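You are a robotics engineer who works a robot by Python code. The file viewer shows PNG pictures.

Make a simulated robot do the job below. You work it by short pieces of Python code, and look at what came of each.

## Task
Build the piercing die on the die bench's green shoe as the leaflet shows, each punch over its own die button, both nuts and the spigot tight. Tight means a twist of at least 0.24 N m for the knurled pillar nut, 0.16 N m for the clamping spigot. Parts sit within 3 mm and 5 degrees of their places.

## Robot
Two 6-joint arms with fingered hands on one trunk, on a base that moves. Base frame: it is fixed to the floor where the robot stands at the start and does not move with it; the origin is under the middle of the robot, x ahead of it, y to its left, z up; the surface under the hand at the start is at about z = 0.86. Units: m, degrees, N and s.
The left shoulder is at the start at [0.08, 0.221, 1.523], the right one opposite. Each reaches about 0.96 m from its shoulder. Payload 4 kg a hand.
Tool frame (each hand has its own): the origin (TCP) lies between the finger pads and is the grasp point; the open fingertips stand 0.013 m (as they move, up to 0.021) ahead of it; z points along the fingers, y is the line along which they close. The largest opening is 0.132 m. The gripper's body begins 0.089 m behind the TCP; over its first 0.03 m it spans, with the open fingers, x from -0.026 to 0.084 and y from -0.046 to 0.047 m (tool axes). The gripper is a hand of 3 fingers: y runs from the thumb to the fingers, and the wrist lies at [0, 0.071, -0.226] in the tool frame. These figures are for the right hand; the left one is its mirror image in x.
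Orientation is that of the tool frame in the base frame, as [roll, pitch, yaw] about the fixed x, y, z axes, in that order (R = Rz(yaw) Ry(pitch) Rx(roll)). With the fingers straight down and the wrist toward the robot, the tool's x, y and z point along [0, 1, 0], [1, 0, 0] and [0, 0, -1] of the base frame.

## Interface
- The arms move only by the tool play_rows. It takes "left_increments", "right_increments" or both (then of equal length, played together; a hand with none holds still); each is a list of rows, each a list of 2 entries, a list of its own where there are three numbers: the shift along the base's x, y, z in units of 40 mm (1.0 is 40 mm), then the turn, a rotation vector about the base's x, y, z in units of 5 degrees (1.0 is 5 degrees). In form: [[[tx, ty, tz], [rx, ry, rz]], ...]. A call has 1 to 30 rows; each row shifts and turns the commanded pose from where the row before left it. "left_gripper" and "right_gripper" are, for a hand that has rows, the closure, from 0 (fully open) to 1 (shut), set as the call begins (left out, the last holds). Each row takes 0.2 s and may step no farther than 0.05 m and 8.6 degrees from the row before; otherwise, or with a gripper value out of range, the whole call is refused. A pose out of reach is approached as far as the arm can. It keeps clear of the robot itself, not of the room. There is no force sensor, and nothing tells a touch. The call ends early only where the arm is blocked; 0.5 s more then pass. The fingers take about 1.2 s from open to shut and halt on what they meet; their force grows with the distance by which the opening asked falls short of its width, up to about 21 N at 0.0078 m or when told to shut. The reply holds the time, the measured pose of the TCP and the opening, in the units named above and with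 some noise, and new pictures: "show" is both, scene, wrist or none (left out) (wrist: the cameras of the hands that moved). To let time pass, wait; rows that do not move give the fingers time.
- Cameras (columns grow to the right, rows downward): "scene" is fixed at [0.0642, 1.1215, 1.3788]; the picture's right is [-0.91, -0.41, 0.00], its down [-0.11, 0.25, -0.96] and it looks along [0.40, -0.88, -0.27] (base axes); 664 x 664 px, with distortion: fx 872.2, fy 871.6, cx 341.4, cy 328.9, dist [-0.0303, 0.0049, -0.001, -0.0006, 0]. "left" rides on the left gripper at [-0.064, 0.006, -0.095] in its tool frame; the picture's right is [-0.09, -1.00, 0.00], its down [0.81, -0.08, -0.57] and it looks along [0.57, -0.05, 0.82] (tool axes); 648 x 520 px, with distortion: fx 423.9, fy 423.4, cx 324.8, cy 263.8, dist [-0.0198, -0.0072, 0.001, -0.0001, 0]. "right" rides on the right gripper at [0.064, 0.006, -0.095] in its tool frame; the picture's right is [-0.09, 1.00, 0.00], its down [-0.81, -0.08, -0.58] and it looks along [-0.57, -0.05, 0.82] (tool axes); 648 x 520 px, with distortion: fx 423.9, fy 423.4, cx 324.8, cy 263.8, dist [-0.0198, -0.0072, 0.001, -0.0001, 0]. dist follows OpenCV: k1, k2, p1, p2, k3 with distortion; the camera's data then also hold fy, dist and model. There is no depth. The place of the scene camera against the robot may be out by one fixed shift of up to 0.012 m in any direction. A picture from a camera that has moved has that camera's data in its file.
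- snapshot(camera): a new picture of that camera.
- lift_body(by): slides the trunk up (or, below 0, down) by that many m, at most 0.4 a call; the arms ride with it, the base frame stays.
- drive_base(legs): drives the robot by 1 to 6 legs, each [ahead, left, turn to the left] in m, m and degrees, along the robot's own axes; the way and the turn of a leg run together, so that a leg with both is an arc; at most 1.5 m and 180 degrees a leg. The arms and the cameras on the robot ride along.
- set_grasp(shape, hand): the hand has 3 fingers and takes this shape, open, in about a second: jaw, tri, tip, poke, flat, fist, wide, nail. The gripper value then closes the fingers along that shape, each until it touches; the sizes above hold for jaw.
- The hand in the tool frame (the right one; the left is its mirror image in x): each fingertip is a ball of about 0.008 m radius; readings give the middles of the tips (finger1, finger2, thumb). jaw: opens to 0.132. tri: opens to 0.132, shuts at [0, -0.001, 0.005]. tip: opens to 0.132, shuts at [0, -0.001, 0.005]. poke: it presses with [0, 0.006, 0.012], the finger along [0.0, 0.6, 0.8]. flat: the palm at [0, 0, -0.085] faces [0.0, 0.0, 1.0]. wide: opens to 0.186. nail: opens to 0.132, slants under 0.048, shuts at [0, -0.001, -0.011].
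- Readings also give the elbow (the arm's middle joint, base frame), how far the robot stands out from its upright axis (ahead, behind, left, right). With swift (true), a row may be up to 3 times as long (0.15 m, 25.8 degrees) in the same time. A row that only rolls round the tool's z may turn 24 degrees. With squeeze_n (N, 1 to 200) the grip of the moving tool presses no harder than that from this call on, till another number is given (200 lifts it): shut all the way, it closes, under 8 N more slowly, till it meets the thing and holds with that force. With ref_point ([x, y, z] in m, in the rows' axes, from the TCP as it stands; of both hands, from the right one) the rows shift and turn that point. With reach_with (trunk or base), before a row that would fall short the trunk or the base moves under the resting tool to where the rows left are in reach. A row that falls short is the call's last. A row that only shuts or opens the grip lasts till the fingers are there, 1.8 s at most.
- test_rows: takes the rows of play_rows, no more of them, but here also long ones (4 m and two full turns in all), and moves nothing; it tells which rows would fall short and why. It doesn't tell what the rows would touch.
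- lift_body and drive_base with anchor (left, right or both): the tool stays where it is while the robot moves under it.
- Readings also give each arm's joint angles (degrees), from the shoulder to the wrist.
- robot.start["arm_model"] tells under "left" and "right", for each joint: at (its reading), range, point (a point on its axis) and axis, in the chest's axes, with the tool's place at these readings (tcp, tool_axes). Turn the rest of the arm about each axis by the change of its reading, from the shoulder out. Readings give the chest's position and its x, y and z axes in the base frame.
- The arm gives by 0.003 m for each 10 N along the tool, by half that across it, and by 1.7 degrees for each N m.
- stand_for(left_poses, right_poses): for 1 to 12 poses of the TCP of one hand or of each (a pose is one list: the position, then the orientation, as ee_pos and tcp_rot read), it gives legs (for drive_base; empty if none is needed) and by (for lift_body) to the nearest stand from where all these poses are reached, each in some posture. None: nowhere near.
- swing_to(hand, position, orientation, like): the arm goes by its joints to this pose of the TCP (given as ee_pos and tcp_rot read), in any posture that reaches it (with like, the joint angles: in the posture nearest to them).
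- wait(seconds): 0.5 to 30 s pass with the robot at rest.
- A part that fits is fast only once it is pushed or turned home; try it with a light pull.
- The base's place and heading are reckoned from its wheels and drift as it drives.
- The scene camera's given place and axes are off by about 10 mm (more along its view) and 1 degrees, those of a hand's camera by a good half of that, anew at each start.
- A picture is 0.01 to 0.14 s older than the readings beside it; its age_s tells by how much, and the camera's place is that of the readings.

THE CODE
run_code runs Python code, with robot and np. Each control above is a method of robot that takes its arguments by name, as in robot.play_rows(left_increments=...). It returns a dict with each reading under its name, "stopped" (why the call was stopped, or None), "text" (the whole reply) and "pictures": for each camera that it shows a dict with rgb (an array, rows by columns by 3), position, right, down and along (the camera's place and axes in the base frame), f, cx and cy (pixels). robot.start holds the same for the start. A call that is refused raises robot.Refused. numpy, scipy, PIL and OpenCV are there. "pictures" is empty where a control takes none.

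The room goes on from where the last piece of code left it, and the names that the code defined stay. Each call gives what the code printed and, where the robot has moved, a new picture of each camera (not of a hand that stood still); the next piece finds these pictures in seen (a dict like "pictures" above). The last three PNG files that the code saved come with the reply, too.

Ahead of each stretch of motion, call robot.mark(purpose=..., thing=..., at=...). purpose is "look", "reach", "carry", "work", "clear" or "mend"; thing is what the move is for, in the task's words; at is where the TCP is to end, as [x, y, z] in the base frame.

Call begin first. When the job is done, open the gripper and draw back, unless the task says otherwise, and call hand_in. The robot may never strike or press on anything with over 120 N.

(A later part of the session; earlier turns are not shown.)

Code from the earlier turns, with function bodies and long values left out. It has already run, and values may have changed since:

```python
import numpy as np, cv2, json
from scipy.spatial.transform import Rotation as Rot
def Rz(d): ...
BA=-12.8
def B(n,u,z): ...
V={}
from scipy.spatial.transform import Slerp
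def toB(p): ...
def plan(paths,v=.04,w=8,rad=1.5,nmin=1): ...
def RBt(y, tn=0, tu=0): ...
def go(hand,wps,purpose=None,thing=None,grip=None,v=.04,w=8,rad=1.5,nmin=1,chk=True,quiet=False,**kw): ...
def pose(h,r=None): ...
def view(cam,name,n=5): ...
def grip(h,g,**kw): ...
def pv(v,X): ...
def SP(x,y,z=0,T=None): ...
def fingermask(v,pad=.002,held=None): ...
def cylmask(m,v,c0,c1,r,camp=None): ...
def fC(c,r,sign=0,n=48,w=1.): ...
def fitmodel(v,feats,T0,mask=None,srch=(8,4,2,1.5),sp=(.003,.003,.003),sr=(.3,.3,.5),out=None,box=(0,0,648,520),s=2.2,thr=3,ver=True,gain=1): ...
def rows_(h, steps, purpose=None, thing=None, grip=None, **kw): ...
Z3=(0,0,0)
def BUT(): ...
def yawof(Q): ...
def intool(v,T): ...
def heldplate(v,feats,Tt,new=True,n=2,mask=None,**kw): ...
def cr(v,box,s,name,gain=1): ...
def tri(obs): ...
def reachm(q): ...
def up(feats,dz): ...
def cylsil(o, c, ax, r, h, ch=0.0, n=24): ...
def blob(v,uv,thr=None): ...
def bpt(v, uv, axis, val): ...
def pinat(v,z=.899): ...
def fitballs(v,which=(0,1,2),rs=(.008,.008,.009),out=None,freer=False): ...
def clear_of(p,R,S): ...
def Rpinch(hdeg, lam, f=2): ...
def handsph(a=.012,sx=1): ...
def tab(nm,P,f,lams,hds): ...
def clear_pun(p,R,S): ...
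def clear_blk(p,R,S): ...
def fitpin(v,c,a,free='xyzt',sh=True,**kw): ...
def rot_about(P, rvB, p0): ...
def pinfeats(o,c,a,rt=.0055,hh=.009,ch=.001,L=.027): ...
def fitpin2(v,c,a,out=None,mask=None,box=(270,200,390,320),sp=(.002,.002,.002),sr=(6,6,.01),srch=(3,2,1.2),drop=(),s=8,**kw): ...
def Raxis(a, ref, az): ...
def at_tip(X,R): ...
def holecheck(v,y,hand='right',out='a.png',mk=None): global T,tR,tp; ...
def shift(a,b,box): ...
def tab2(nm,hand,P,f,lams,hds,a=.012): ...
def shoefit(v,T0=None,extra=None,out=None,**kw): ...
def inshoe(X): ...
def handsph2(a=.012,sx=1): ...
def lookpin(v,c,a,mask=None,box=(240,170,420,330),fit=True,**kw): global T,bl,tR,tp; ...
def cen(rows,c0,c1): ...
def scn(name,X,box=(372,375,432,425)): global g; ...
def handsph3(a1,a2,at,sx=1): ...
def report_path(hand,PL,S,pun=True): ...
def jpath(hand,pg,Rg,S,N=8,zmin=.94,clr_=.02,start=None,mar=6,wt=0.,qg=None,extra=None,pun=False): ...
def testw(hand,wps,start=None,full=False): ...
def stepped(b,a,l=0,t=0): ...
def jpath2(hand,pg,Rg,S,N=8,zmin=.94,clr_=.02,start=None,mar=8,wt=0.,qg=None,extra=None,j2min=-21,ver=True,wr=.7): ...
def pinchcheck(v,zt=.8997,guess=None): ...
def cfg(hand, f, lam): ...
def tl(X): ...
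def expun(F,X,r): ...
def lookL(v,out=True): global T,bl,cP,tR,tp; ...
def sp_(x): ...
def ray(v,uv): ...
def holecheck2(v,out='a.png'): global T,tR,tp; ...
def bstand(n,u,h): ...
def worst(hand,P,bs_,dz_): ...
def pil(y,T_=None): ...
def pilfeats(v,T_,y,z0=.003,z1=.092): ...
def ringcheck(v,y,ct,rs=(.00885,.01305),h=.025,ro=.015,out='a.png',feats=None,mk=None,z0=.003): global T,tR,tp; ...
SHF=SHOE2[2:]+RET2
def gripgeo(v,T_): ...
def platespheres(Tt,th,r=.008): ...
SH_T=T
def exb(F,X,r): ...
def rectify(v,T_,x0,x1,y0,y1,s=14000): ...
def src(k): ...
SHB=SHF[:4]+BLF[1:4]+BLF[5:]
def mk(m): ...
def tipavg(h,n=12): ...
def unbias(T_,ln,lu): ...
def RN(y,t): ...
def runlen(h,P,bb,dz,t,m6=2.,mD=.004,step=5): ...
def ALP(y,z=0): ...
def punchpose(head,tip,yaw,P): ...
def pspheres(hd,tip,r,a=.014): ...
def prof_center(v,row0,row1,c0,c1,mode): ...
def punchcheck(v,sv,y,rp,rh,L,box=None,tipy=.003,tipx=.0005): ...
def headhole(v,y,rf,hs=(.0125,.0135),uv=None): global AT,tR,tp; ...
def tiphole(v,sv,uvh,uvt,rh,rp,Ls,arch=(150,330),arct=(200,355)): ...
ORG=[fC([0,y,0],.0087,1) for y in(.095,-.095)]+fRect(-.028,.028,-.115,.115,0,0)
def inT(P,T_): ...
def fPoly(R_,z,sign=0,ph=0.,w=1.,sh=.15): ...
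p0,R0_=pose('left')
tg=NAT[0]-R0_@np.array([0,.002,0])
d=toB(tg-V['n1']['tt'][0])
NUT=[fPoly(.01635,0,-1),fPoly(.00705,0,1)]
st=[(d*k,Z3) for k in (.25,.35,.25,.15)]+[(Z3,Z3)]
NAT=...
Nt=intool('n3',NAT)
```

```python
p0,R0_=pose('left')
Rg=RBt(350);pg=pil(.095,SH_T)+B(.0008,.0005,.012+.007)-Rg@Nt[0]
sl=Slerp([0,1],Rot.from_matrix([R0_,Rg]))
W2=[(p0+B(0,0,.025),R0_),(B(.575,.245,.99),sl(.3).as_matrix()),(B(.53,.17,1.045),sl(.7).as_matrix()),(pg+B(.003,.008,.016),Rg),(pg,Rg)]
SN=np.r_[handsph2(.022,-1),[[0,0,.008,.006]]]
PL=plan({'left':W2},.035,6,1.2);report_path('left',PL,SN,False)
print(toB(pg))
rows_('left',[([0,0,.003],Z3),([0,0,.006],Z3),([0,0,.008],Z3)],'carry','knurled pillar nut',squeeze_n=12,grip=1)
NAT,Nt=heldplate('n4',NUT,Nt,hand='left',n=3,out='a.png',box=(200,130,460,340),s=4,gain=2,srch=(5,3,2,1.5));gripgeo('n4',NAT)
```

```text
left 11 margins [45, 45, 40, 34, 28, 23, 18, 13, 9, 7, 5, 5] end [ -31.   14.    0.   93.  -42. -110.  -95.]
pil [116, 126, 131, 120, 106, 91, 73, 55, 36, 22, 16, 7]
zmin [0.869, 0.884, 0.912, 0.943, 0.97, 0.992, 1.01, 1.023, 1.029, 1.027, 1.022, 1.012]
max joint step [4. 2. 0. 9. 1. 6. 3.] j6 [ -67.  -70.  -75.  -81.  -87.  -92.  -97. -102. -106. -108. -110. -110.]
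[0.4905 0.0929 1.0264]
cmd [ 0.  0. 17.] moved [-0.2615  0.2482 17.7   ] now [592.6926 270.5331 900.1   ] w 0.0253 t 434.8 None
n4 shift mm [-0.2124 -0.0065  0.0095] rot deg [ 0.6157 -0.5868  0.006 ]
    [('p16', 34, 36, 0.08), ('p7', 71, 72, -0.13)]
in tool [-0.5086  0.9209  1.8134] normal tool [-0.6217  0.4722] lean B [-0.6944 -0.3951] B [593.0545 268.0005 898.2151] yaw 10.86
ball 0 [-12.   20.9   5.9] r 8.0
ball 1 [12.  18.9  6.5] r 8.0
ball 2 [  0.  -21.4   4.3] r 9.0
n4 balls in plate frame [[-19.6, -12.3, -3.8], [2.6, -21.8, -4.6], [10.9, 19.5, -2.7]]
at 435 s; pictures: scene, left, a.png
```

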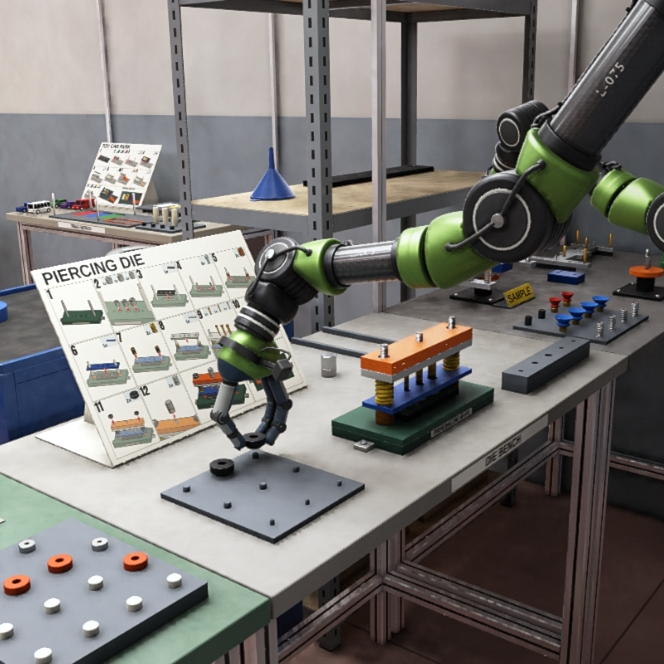

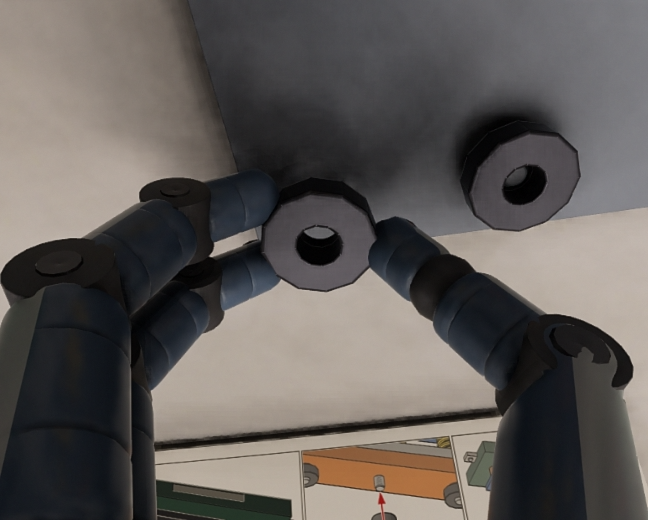

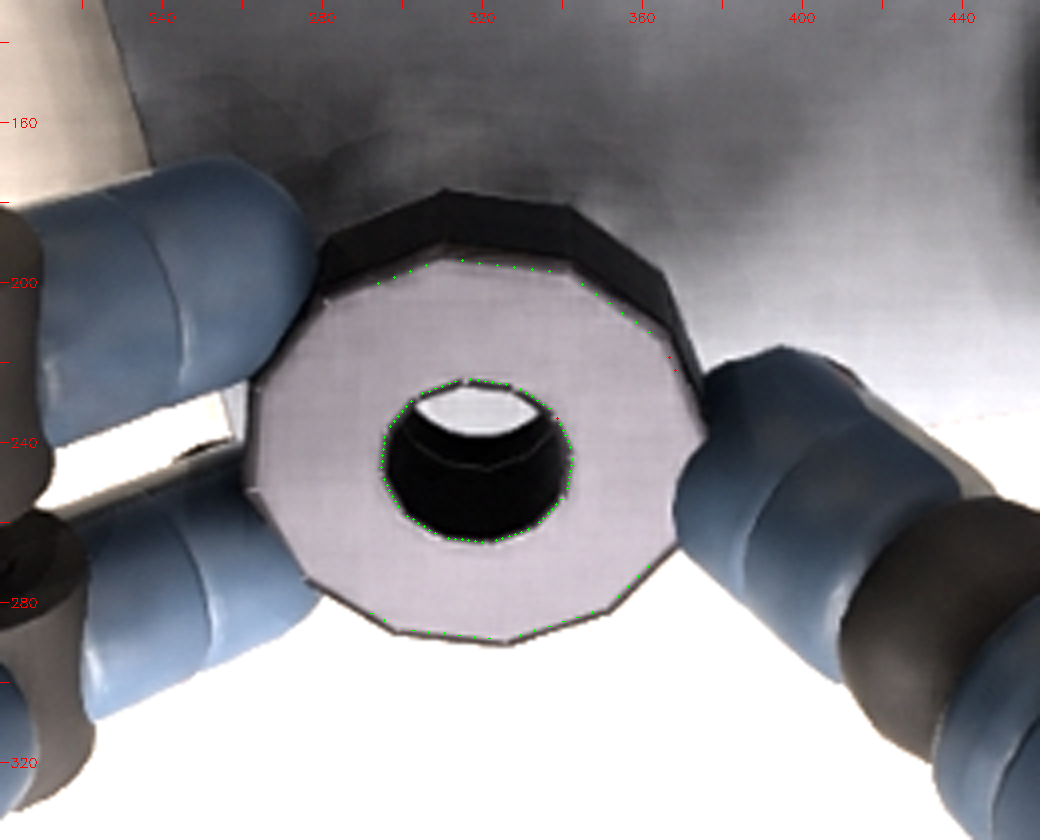

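```python
p0,R0_=pose('left');pg=pil(.095,SH_T)+B(.0008,.0005,.012+.007)-Rg@Nt[0]
W2=[(B(.580,.252,.985),sl(.3).as_matrix()),(B(.535,.175,1.045),sl(.7).as_matrix()),(pg+B(.003,.008,.018),Rg),(pg,Rg)]
PL=plan({'left':W2},.033,6,1.2);report_path('left',PL,SN,False)
go('left',W2,'carry','knurled pillar nut',v=.033,w=6,rad=1.2)
NAT,Nt=heldplate('n5',NUT,Nt,hand='left',n=4,srch=(5,3,2,1.5));cr('n5',(0,0,648,520),1.8,'a.png',1.2)
view('scene','S103',8);cr('S103',(345,295,435,375),10,'b.png',1.2)
```

```text
left 11 margins [45, 42, 37, 31, 26, 21, 16, 12, 9, 6, 5, 6] end [ -31.   15.    0.   93.  -42. -109.  -95.]
pil [127, 134, 128, 118, 104, 88, 70, 54, 34, 22, 16, 7]
zmin [0.886, 0.9, 0.928, 0.956, 0.98, 0.999, 1.016, 1.026, 1.031, 1.028, 1.022, 1.012]
max joint step [3. 2. 0. 8. 1. 5. 3.] j6 [ -70.  -73.  -78.  -84.  -89.  -94.  -99. -103. -106. -109. -110. -109.]
left B [0.4929 0.0953 1.0256] byaw 349.99 z [-0.0024 -0.0047 -1.    ] w 0.025 [-30.6, 14.2, 0.0, 92.8, -41.8, -108.5, -94.5]
t 437.6 stopped None base [-0.0115, -0.0525, -1.0] chest z 1.5428
  err mm [ 2.2759  2.3601 -0.8404] deg [-0.2296  0.1921 -0.0084]
n5 shift mm [-0.0277 -0.0188  0.2143] rot deg [ 0.3807  0.3674 -0.1242]
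    [('p16', 35, 35, 0.11), ('p7', 72, 72, -0.22)]
in tool [-0.5267  0.9523  1.5996] normal tool [-0.1191  0.6374] lean B [-0.0916 -0.3405] B [ 492.2471   94.4642 1023.979 ] yaw 17.76
at 438 s; pictures: scene, left, a.png, b.png
```

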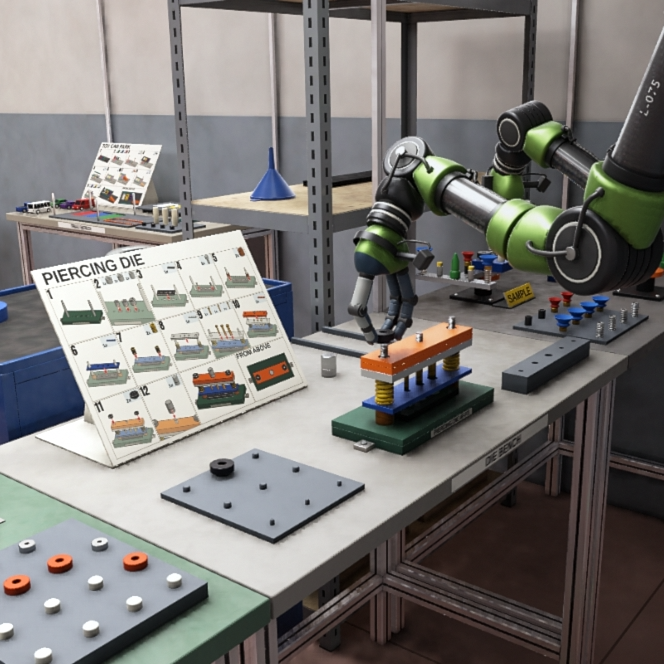

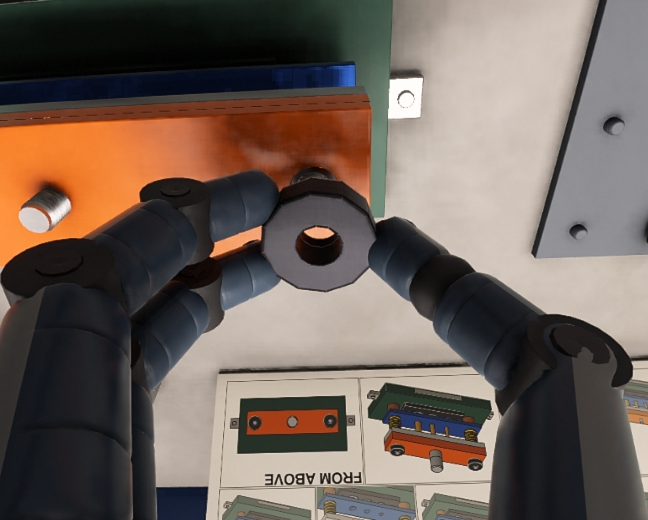

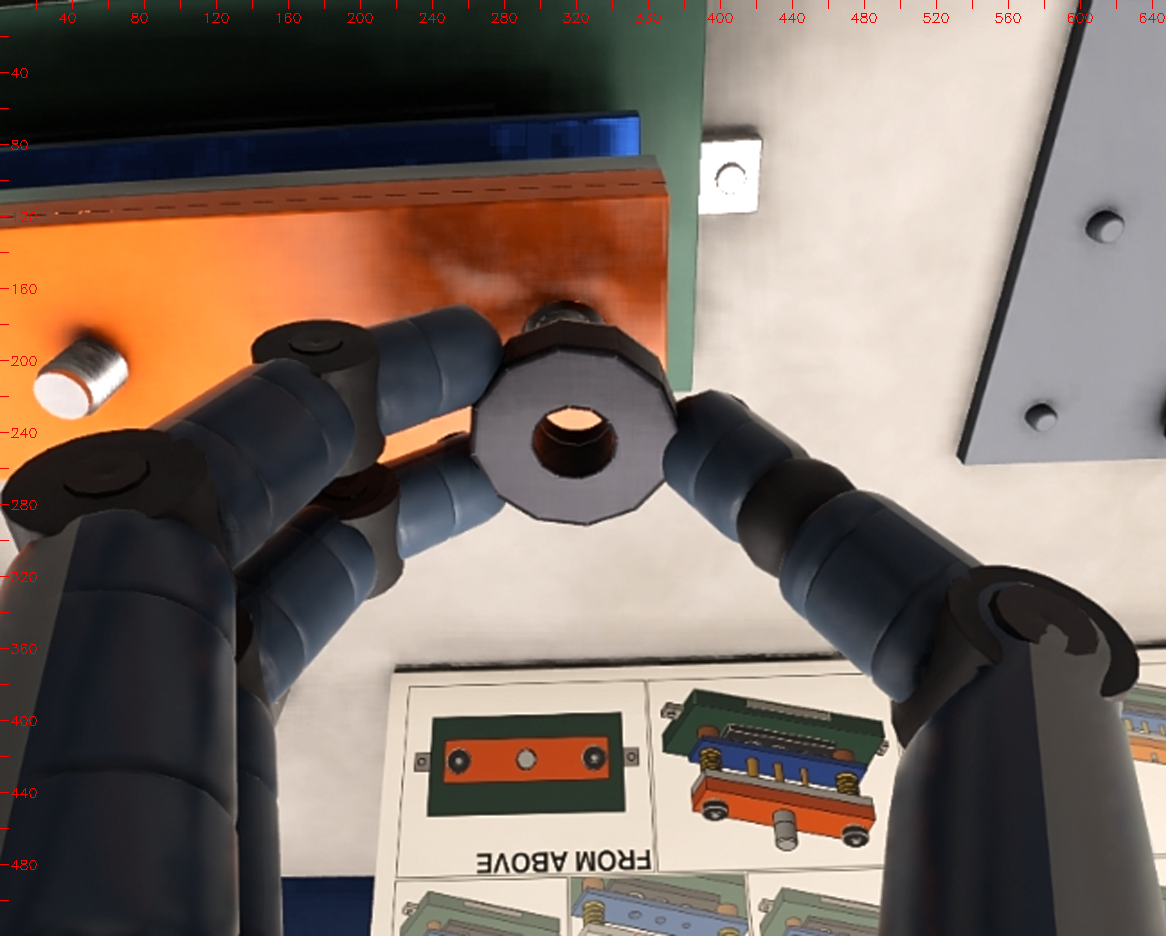

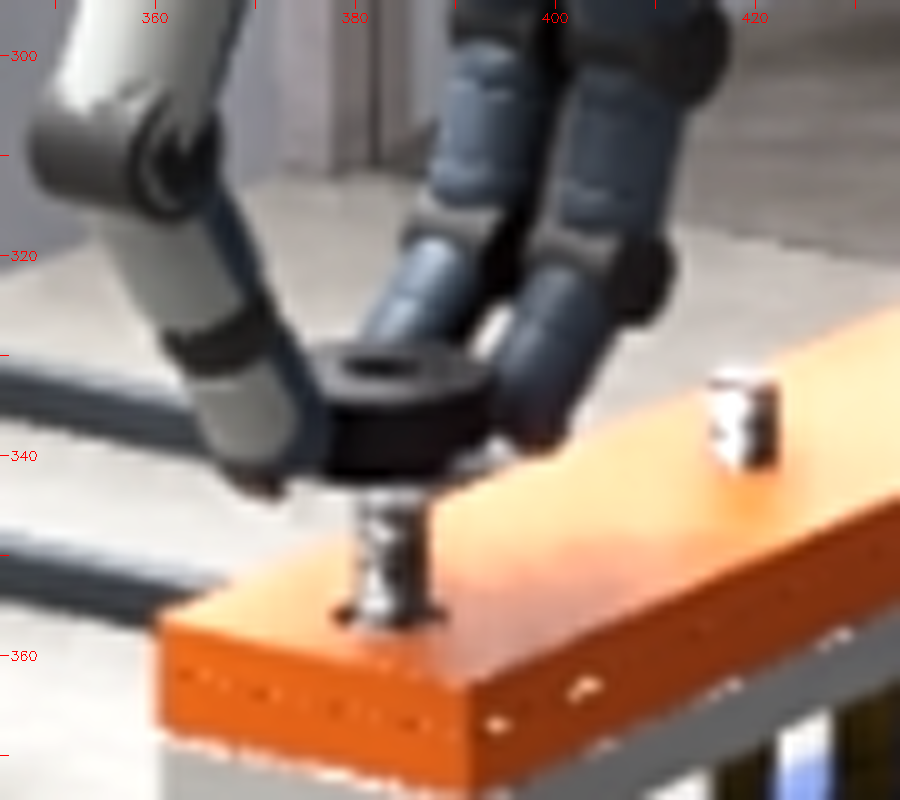

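```python
for f in ORG: print(f['name'],f['X'][0]*1000,f['X'][-1]*1000,f['sign'])
for f in SHF+SHB: print(f['name'],f['X'][0]*1000,f['X'][-1]*1000,f['sign'])
OT0=(SP(0,0,.9858-.8845,SH_T),SH_T[1])
def nutmask(v,NT):
    m=fingermask(v);cylmask(m,v,NT[0],NT[0]-NT[1][:,2]*.012,.018);return m
OTn=fitmodel('n5',ORG,OT0,nutmask('n5',NAT),srch=(8,4,2,1.5),sp=(.003,.003,.002),sr=(.3,.3,.7),out='a.png',box=(0,40,440,300),s=3,gain=1.3)
print(toB(OTn[0])*1000,yawof(OTn[1]),'nut in plate frame',OTn[1].T@(NAT[0]-OTn[0])*1000)
cr('n5',(270,150,370,270),9,'b.png',2)
print(pv('S103',np.array([NAT[0],pil(.095,SH_T)])))
```

```text
c[ 0. 95.  0.] [ 8.7 95.   0. ] [ 8.6256 93.8644  0.    ] 1
c[  0. -95.   0.] [  8.7 -95.    0. ] [  8.6256 -96.1356   0.    ] 1
l[-28.   0.   0.] [ -28.  -112.5    0. ] [-28.  112.5   0. ] 0
l[28.  0.  0.] [  28.  -112.5    0. ] [ 28.  112.5   0. ] 0
l[   0. -115.    0.] [ -25.4545 -115.        0.    ] [  25.4545 -115.        0.    ] 0
l[  0. 115.   0.] [-25.4545 115.       0.    ] [ 25.4545 115.       0.    ] 0
l[-60.   0.   0.] [ -59.7    -132.2566    0.    ] [-59.7    132.2566   0.    ] 0
l[70.  0.  0.] [  69.5    -132.2566    0.    ] [ 69.5    132.2566   0.    ] 0
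l[   5. -135.    0.] [ -57.116 -134.8      0.   ] [  66.916 -134.8      0.   ] 0
l[  5. 135.   0.] [-57.116 134.8     0.   ] [ 66.916 134.8     0.   ] 0
l[-28.   0.   0.] [-28.  -72.5  10. ] [-28.   72.5  10. ] 0
l[28.  0.  0.] [ 28.  -72.5  10. ] [28.  72.5 10. ] 0
l[  0. -75.   0.] [-25.4545 -75.      10.    ] [ 25.4545 -75.      10.    ] 0
l[ 0. 75.  0.] [-25.4545  75.      10.    ] [25.4545 75.     10.    ] 0
c[ 0. 36. 10.] [ 4.2 36.  10. ] [ 4.1483 35.343  10.    ] 1
c[ 0.  0. 10.] [ 5.7  0.  10. ] [ 5.6298 -0.8917 10.    ] 1
c[  0. -36.  10.] [  7.2 -36.   10. ] [  7.1114 -37.1263  10.    ] 1
l[-60.   0.   0.] [ -59.7    -132.2566    0.    ] [-59.7    132.2566   0.    ] 0
l[70.  0.  0.] [  69.5    -132.2566    0.    ] [ 69.5    132.2566   0.    ] 0
l[   5. -135.    0.] [ -57.116 -134.8      0.   ] [  66.916 -134.8      0.   ] 0
l[  5. 135.   0.] [-57.116 134.8     0.   ] [ 66.916 134.8     0.   ] 0
c[ 0. 36.  0.] [ 5.2 36.  31. ] [ 5.1555 35.3213 31.    ] 0
c[0 0 0] [ 6.78  0.   31.  ] [ 6.722 -0.885 31.   ] 0
c[  0. -36.   0.] [  8.43 -36.    31.  ] [  8.3579 -37.1003  31.    ] 0
l[-28.   0.   0.] [ -28.  -112.5   31. ] [-28.  112.5  31. ] 0
l[28.  0.  0.] [  28.  -112.5   31. ] [ 28.  112.5  31. ] 0
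l[   0. -115.    0.] [ -25.4545 -115.       31.    ] [  25.4545 -115.       31.    ] 0
l[  0. 115.   0.] [-25.4545 115.      31.    ] [ 25.4545 115.      31.    ] 0
n5 shift mm [ 3.1518  1.1296 -1.2677] rot deg [-0.0577  0.043  -0.1486]
    [('c[ 0. 95.  0.]', 10, 12, -0.26), ('l[-28.   0.   0.]', 21, 25, 0.1), ('l[  0. 115.   0.]', 6, 6, -0.09)]
[488.9902  -2.2839 984.5323] -2.1986415441122116 nut in plate frame [-0.4867 96.762  39.5439]
[[382.3838 331.4648]
 [385.23   343.453 ]]
at 438 s; pictures: a.png, b.png
```

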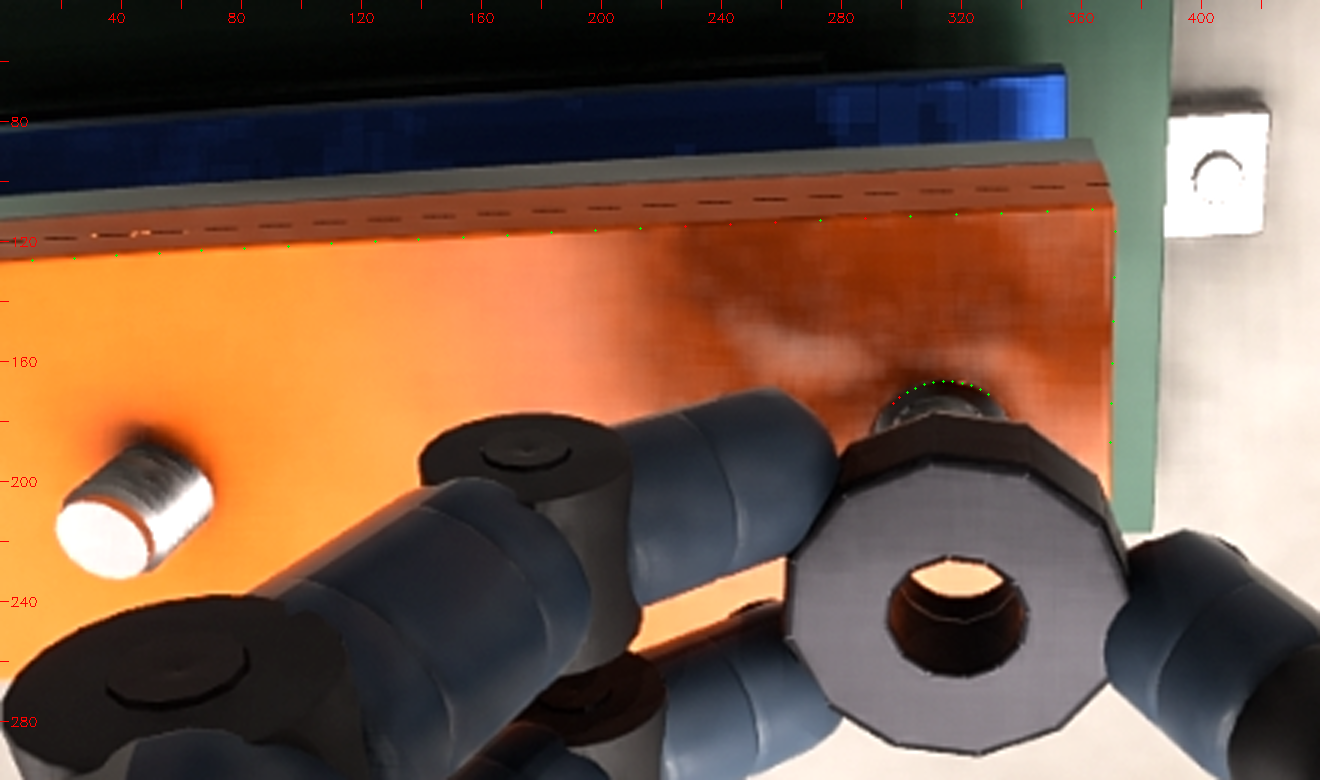

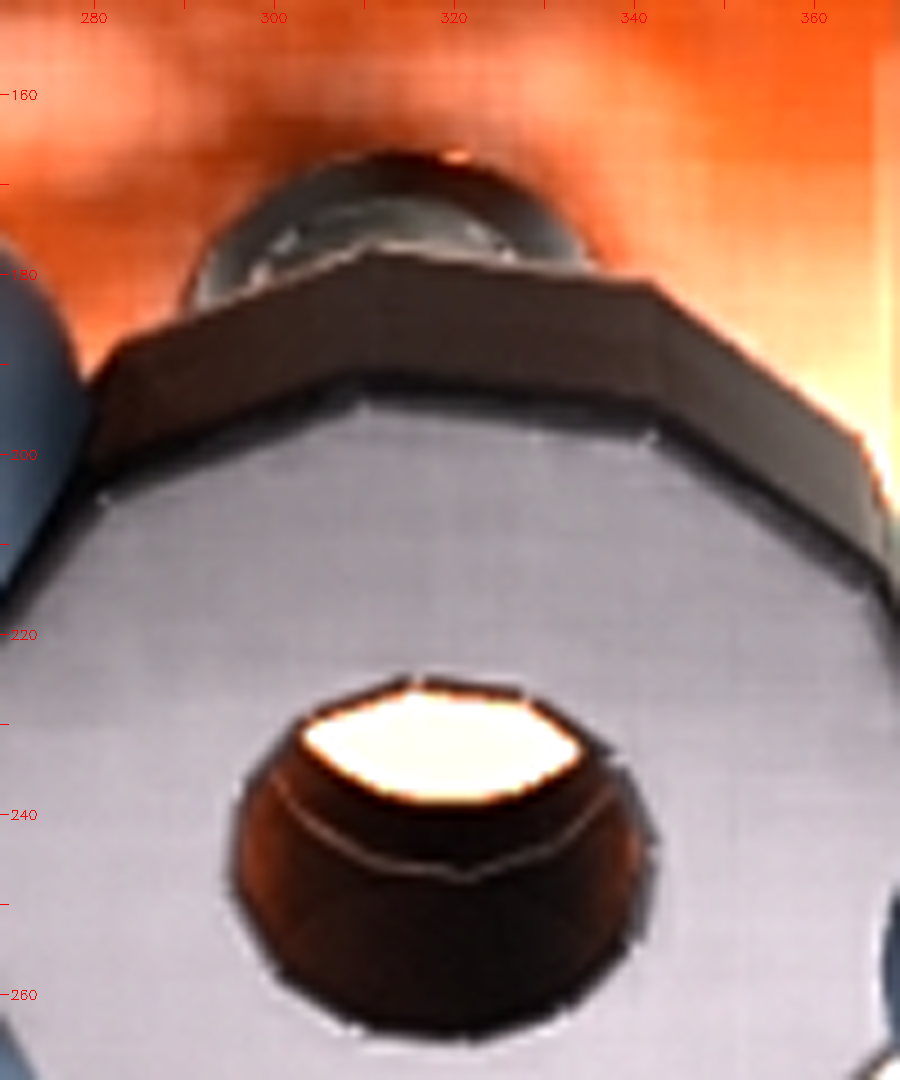

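```python
ORG2=ORG+[fC([0,0,.014],.005,-1,n=32)]
def nutcheck(v,y,Nt,new=True,hand='left',out='a.png',box=(0,40,648,340),s=2):
    NT,Nt=heldplate(v,NUT,Nt,new=new,hand=hand,n=4,srch=(6,3,2,1.5),ver=False)
    O=fitmodel(v,ORG2,(OT0[0]+B(.002,.001,0),OT0[1]),nutmask(v,NT),srch=(8,4,2,1.5),sp=(.003,.003,.002),sr=(.3,.3,.7),out=out,box=box,s=s,gain=1.3)
    d=O[1].T@(NT[0]-O[0])-[0,y,0];print('plate',toB(O[0])*1000,'%.2f'%yawof(O[1]),'NUT top rel. hole',d*1000);return NT,Nt,O,d
_=nutcheck('n5',.095,Nt,new=False)
rows_('left',[([-.0005,-.0014,-.0015],Z3),([-.0002,-.0006,-.002],Z3),([0,0,-.001],Z3),(Z3,Z3)],'carry','knurled pillar nut')
NAT,Nt,O,d=nutcheck('n6',.095,Nt)
view('scene','S104',8);cr('S104',(360,315,410,365),18,'b.png',1.4)
```

```text
in tool [-0.5456  0.9534  1.568 ] normal tool [-0.0799  0.6464] lean B [-0.0546 -0.3562] B [ 492.2283   94.4666 1024.0106] yaw 17.72
n5 shift mm [ 0.0743 -0.2096  2.7817] rot deg [-0.0065 -0.1201  0.216 ]
    [('c[ 0. 95.  0.]', 10, 11, 0.01), ('l[-28.   0.   0.]', 14, 24, 0.3), ('l[  0. 115.   0.]', 5, 6, -0.02), ('c[ 0.  0. 14.]', 17, 17, -0.2)]
plate [487.8667  -2.5121 988.5817] -1.83 NUT top rel. hole [ 1.3299  2.0644 35.4376]
cmd [-0.7 -2.  -4.5] moved [-3.3068 -2.5972 -3.2   ] now [ 488.3932   91.3735 1022.5   ] w 0.025 t 438.5 None
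in tool [-0.4074  0.9203  1.7667] normal tool [-0.1983  0.5327] lean B [-0.0719 -0.0578] B [ 489.83     92.0463 1019.643 ] yaw 17.68
n6 shift mm [-0.6519 -0.3923  1.5753] rot deg [ 0.044  -0.0439 -0.2488]
    [('l[-28.   0.   0.]', 20, 25, 0.03), ('l[  0. 115.   0.]', 7, 7, -0.05), ('c[ 0.  0. 14.]', 10, 10, -0.11)]
plate [487.1345  -2.6687 987.3753] -2.30 NUT top rel. hole [-1.0811 -0.2283 32.1955]
at 439 s; pictures: scene, left, a.png, b.png
```

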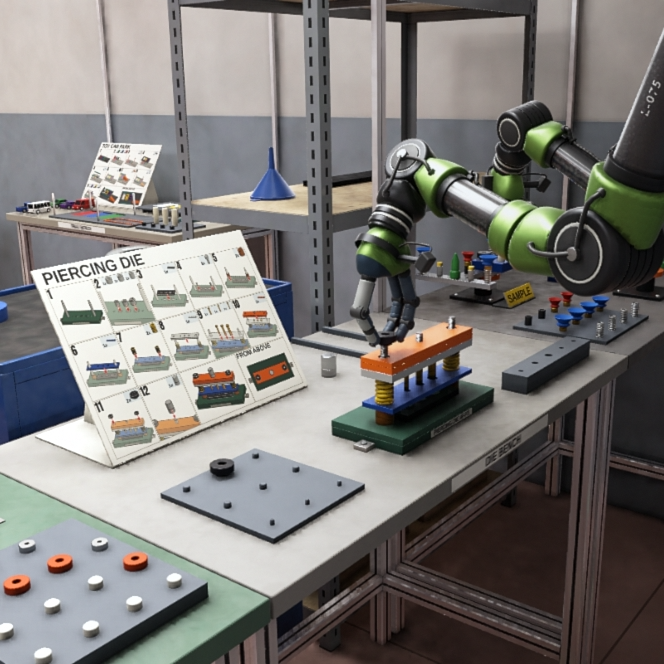

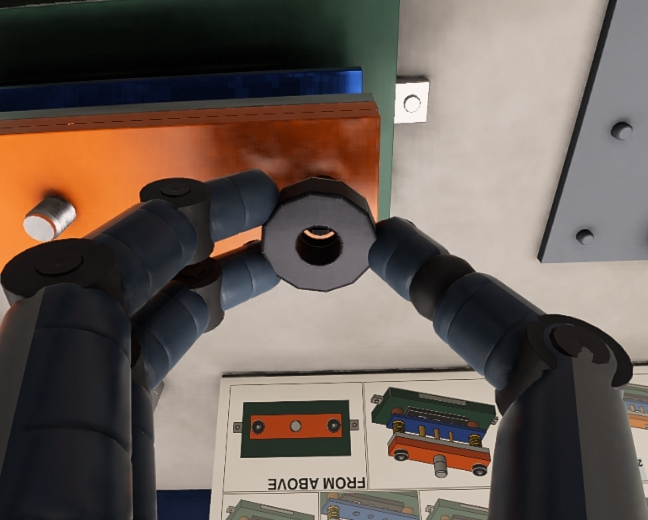

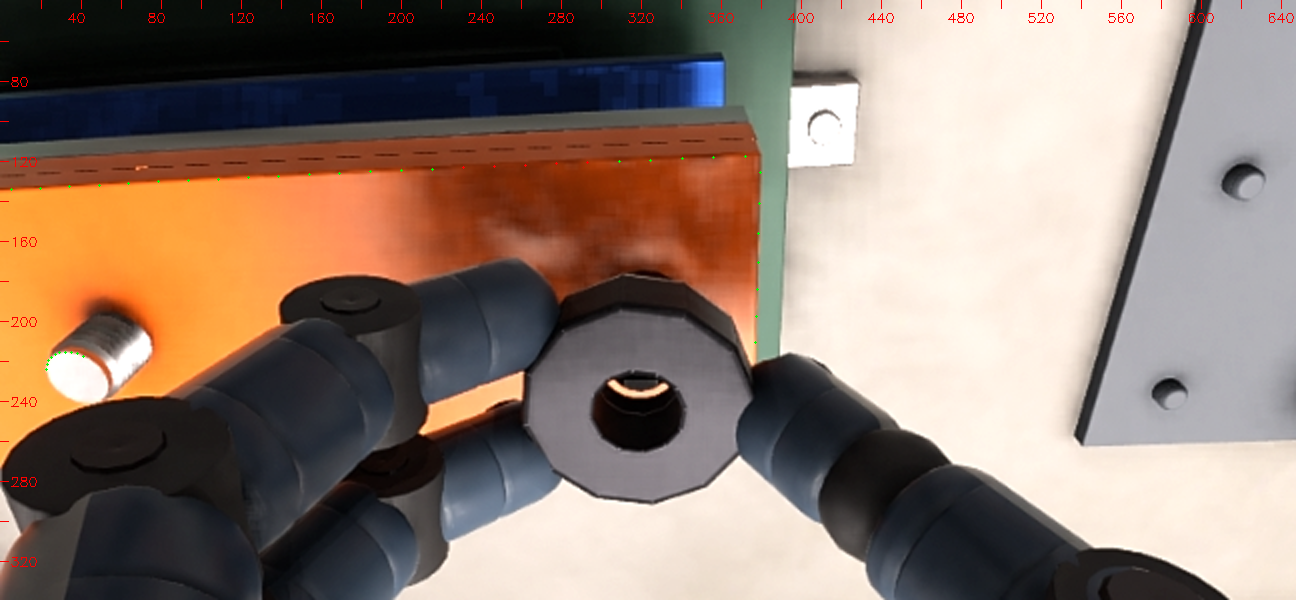

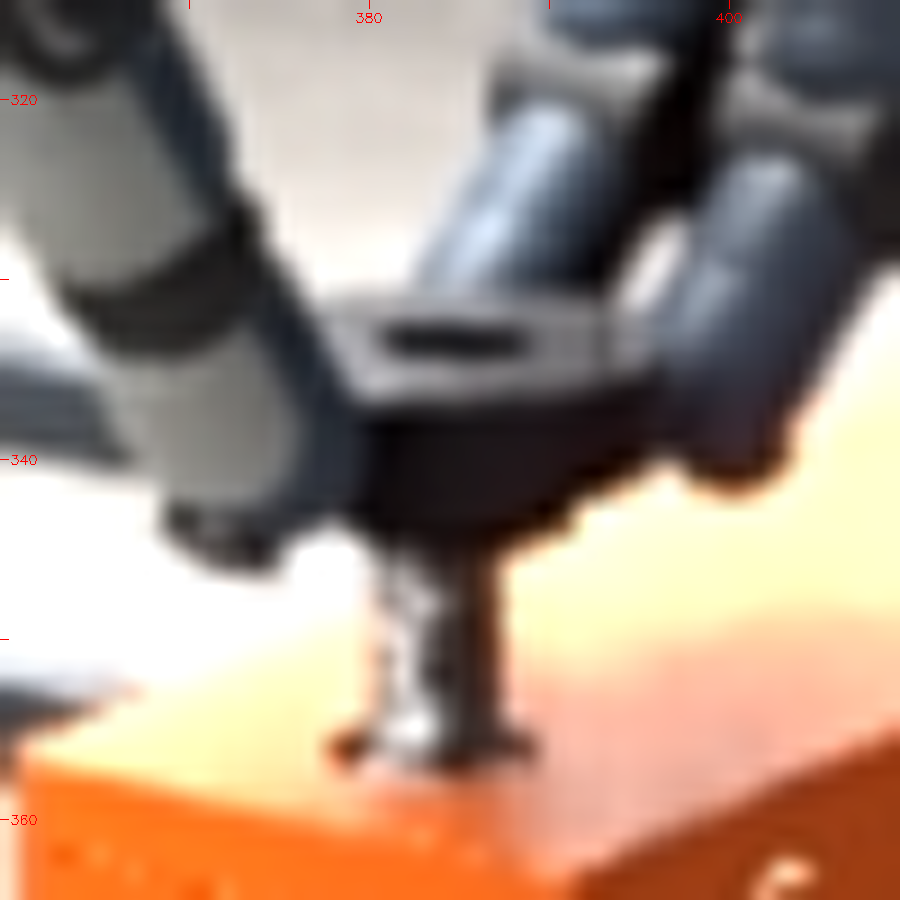

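```python
cr('n6',(285,215,355,275),14,'c.png',3)
rows_('left',[([.0010,.0002,0],Z3),([.0006,0,-.0004],Z3),(Z3,Z3),(Z3,Z3)],'carry','knurled pillar nut')
NAT,Nt,O,d=nutcheck('n7',.095,Nt,out=None)
cr('n7',(285,215,355,275),14,'a.png',3)
view('scene','S105',8);cr('S105',(360,315,410,365),18,'b.png',1.4)
```

```text
cmd [ 1.6  0.2 -0.4] moved [ 1.1348  0.8731 -2.5   ] now [ 489.528    92.2466 1020.    ] w 0.025 t 439.4 None
in tool [-0.4284  0.9269  1.7312] normal tool [-0.1609  0.5317] lean B [-0.1283 -0.14  ] B [ 491.3114   91.6395 1019.7724] yaw 17.65
n7 shift mm [-0.0268 -0.5885  2.9548] rot deg [ 0.0432 -0.0545  0.1123]
    [('l[-28.   0.   0.]', 21, 24, 0.14), ('l[  0. 115.   0.]', 7, 7, -0.08), ('c[ 0.  0. 14.]', 11, 11, -0.14)]
plate [487.7522  -2.8871 988.7548] -1.94 NUT top rel. hole [ 0.3906 -0.3837 30.9459]
at 439 s; pictures: scene, c.png, a.png, b.png
```

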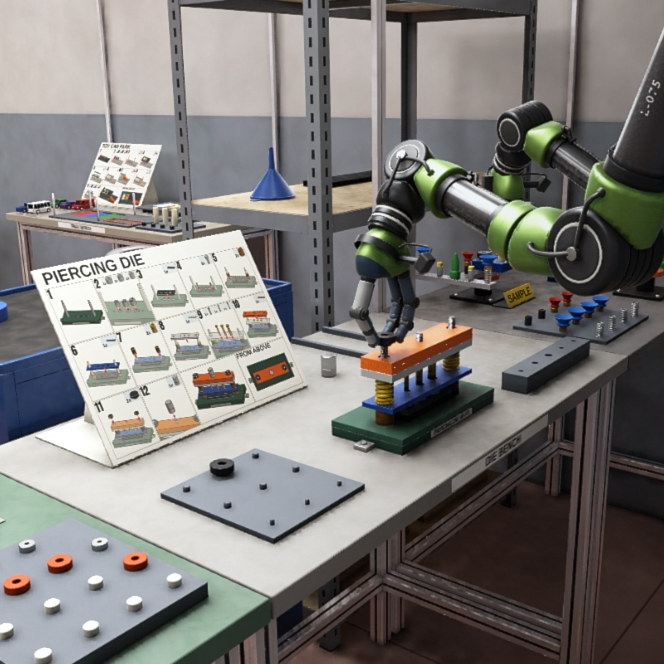

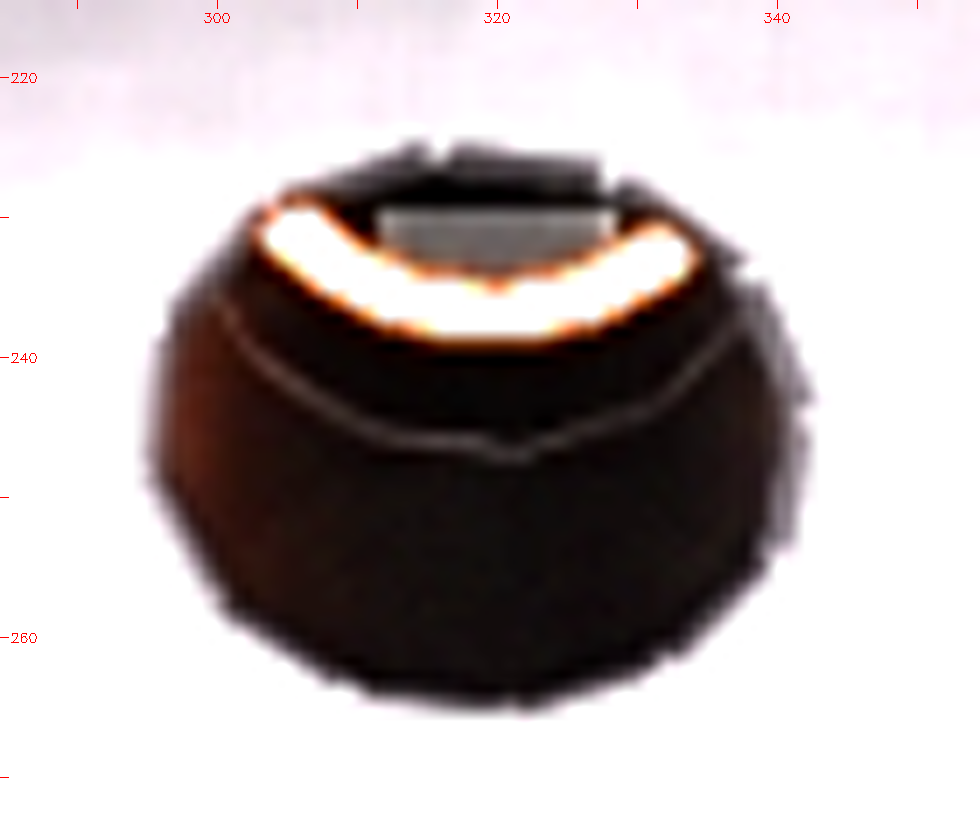

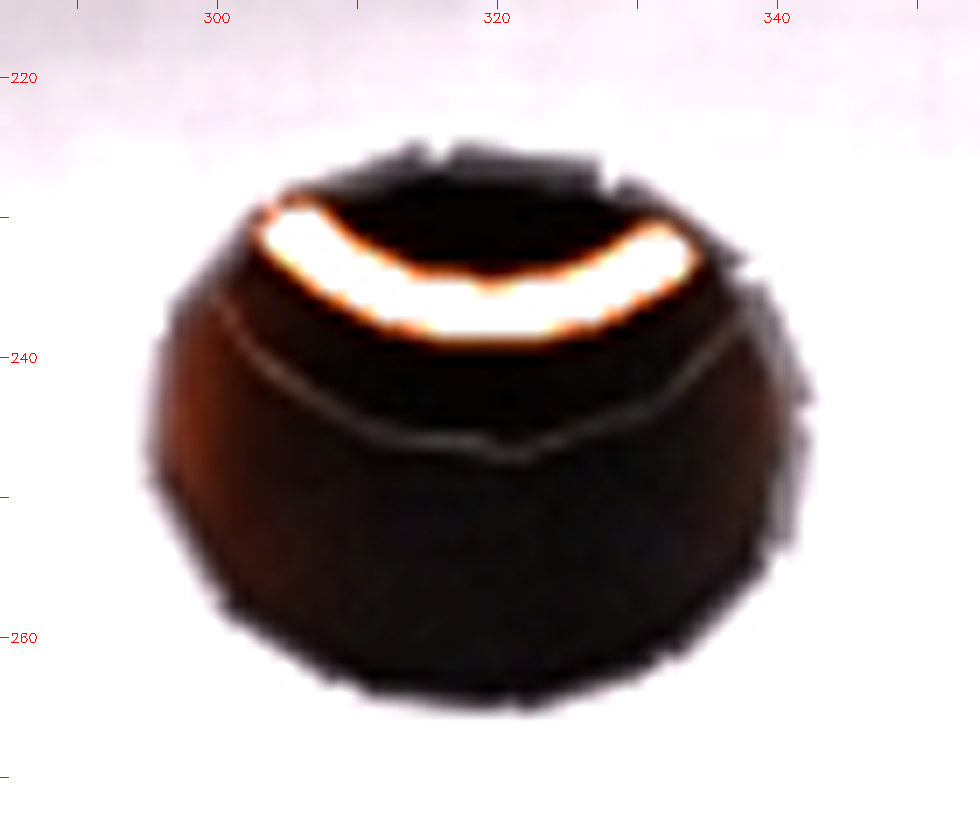

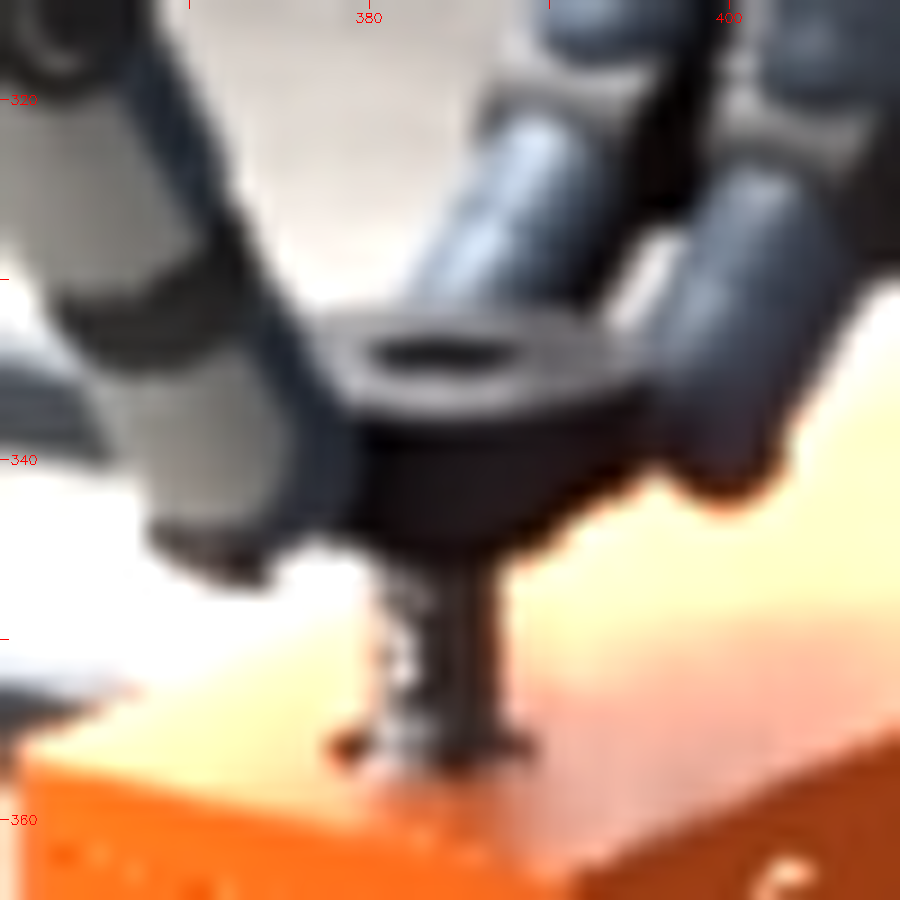

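```python
rows_('left',[([0,0,-.0015],Z3),([0,0,-.002],Z3),([0,0,-.0015],Z3),(Z3,Z3),(Z3,Z3)],'carry','knurled pillar nut')
NAT,Nt,O,d=nutcheck('n8',.095,Nt,out=None)
cr('n8',(250,170,390,300),7,'a.png',2)
view('scene','S106',8);cr('S106',(360,315,410,365),18,'b.png',1.4)
```

```text
cmd [ 0.  0. -5.] moved [ 0.359  -0.2261 -3.3   ] now [ 489.887    92.0205 1016.7   ] w 0.025 t 440.5 None
in tool [-0.2588  0.8933  2.0507] normal tool [-0.5761  0.533 ] lean B [-0.543  -0.0723] B [ 491.1784   90.7154 1013.8583] yaw 17.70
n8 shift mm [-0.5515 -1.7042  2.0681] rot deg [ 0.0908 -0.06   -0.3139]
    [('l[-28.   0.   0.]', 19, 24, 0.06), ('l[  0. 115.   0.]', 7, 7, -0.04), ('c[ 0.  0. 14.]', 9, 9, -0.15)]
plate [487.1879  -3.9834 987.8681] -2.36 NUT top rel. hole [ 0.1081 -0.1761 25.8396]
at 441 s; pictures: scene, left, a.png, b.png
```

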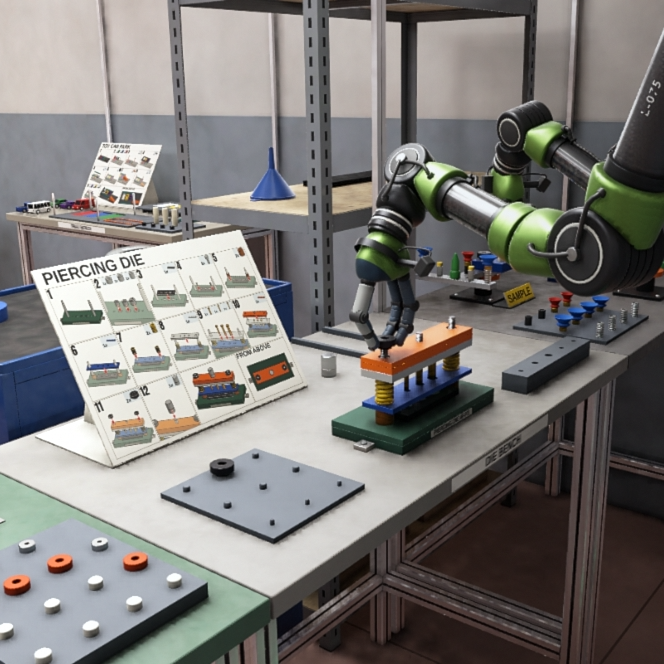

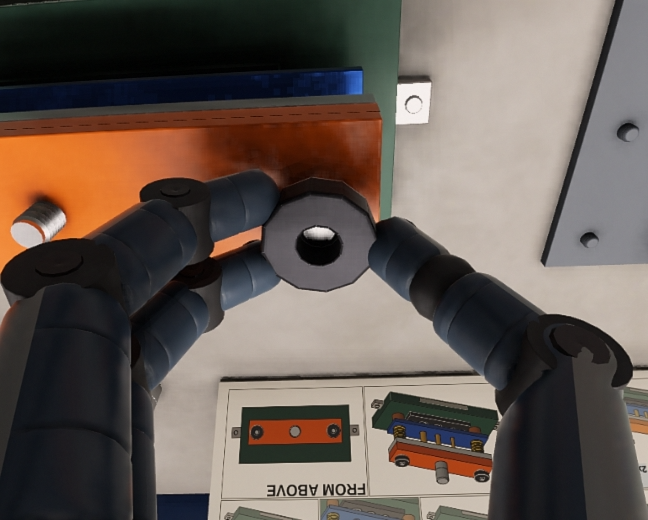

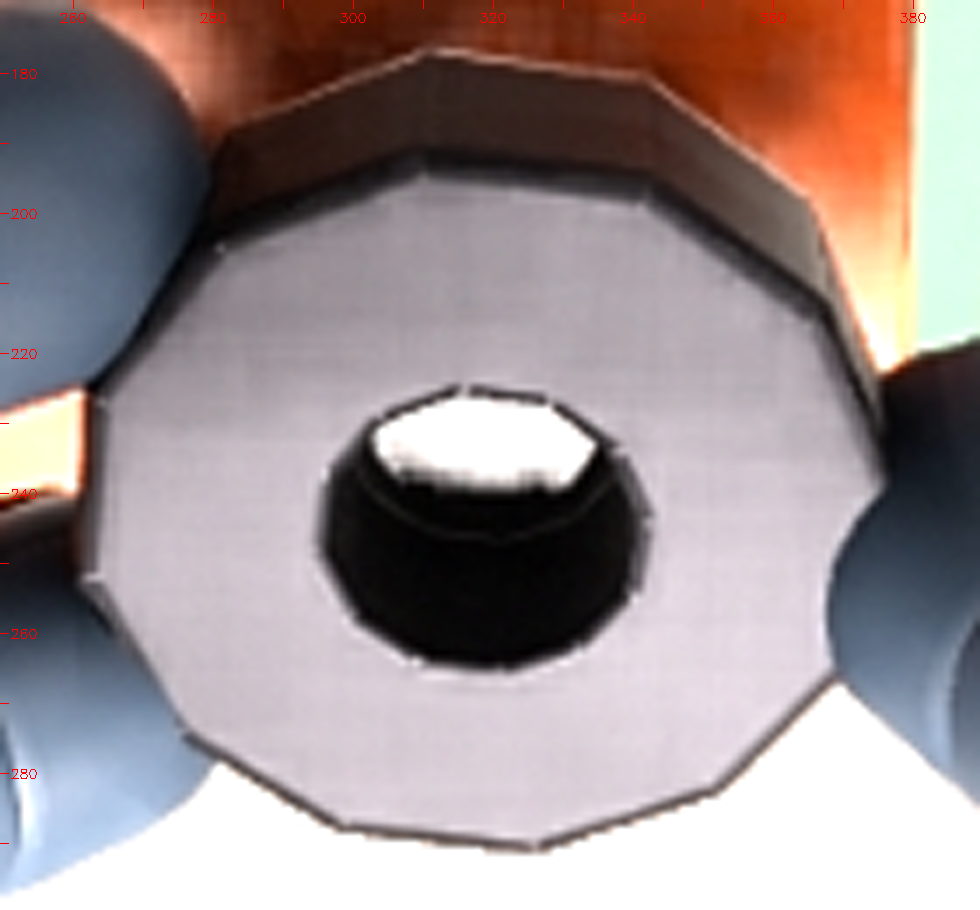

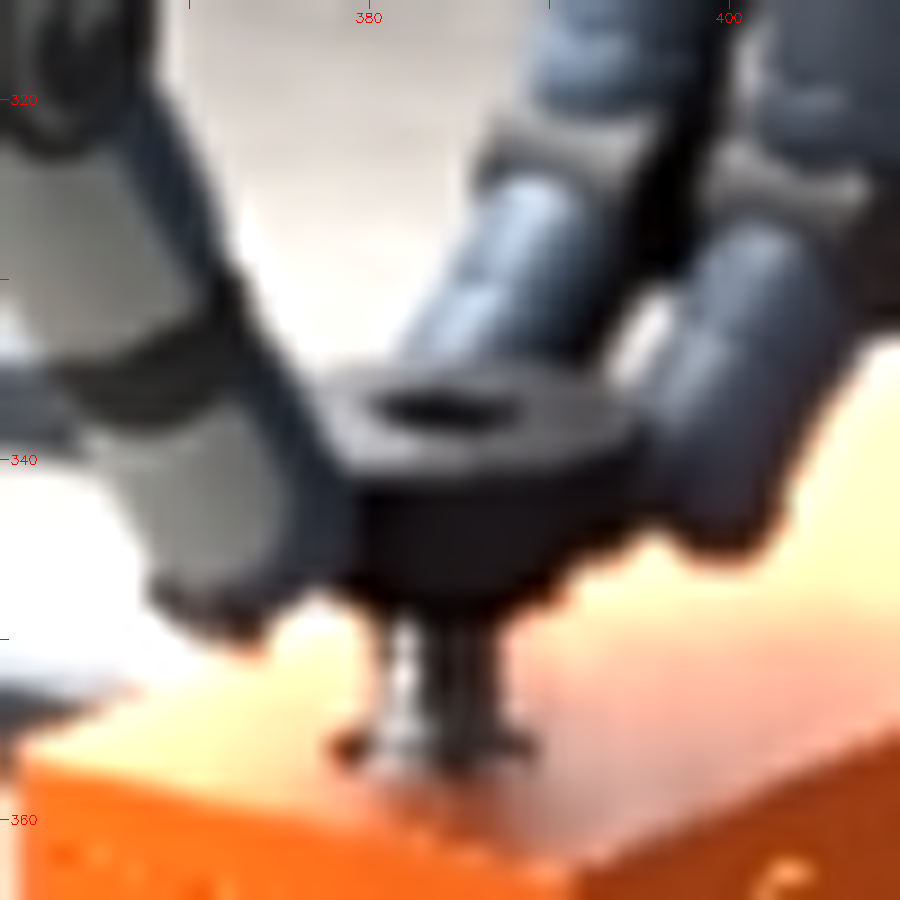

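```python
rows_('left',[([0,0,-.0015],Z3),([0,0,-.002],Z3),([0,0,-.0015],Z3),(Z3,Z3),(Z3,Z3)],'carry','knurled pillar nut')
NAT,Nt,O,d=nutcheck('n9',.095,Nt,out=None)
cr('n9',(250,170,390,300),7,'a.png',2)
view('scene','S107',8);cr('S107',(360,315,410,365),18,'b.png',1.4)
```

```text
cmd [ 0.  0. -5.] moved [ 1.4538 -0.0799 -5.3   ] now [ 491.3408   91.9406 1011.4   ] w 0.025 t 441.6 None
in tool [-0.3977  0.9146  1.8285] normal tool [-0.3487  0.551 ] lean B [-0.2228 -0.1693] B [ 490.718   92.162 1009.666] yaw 17.49
n9 shift mm [-1.5589 -0.0976  2.2864] rot deg [ 0.0709 -0.0333 -0.4672]
    [('l[-28.   0.   0.]', 19, 23, 0.06), ('l[  0. 115.   0.]', 6, 6, -0.07), ('c[ 0.  0. 14.]', 6, 6, -0.15)]
plate [486.2386  -2.3418 988.0864] -2.52 NUT top rel. hole [ 0.3369 -0.3639 21.4621]
at 442 s; pictures: scene, left, a.png, b.png
```

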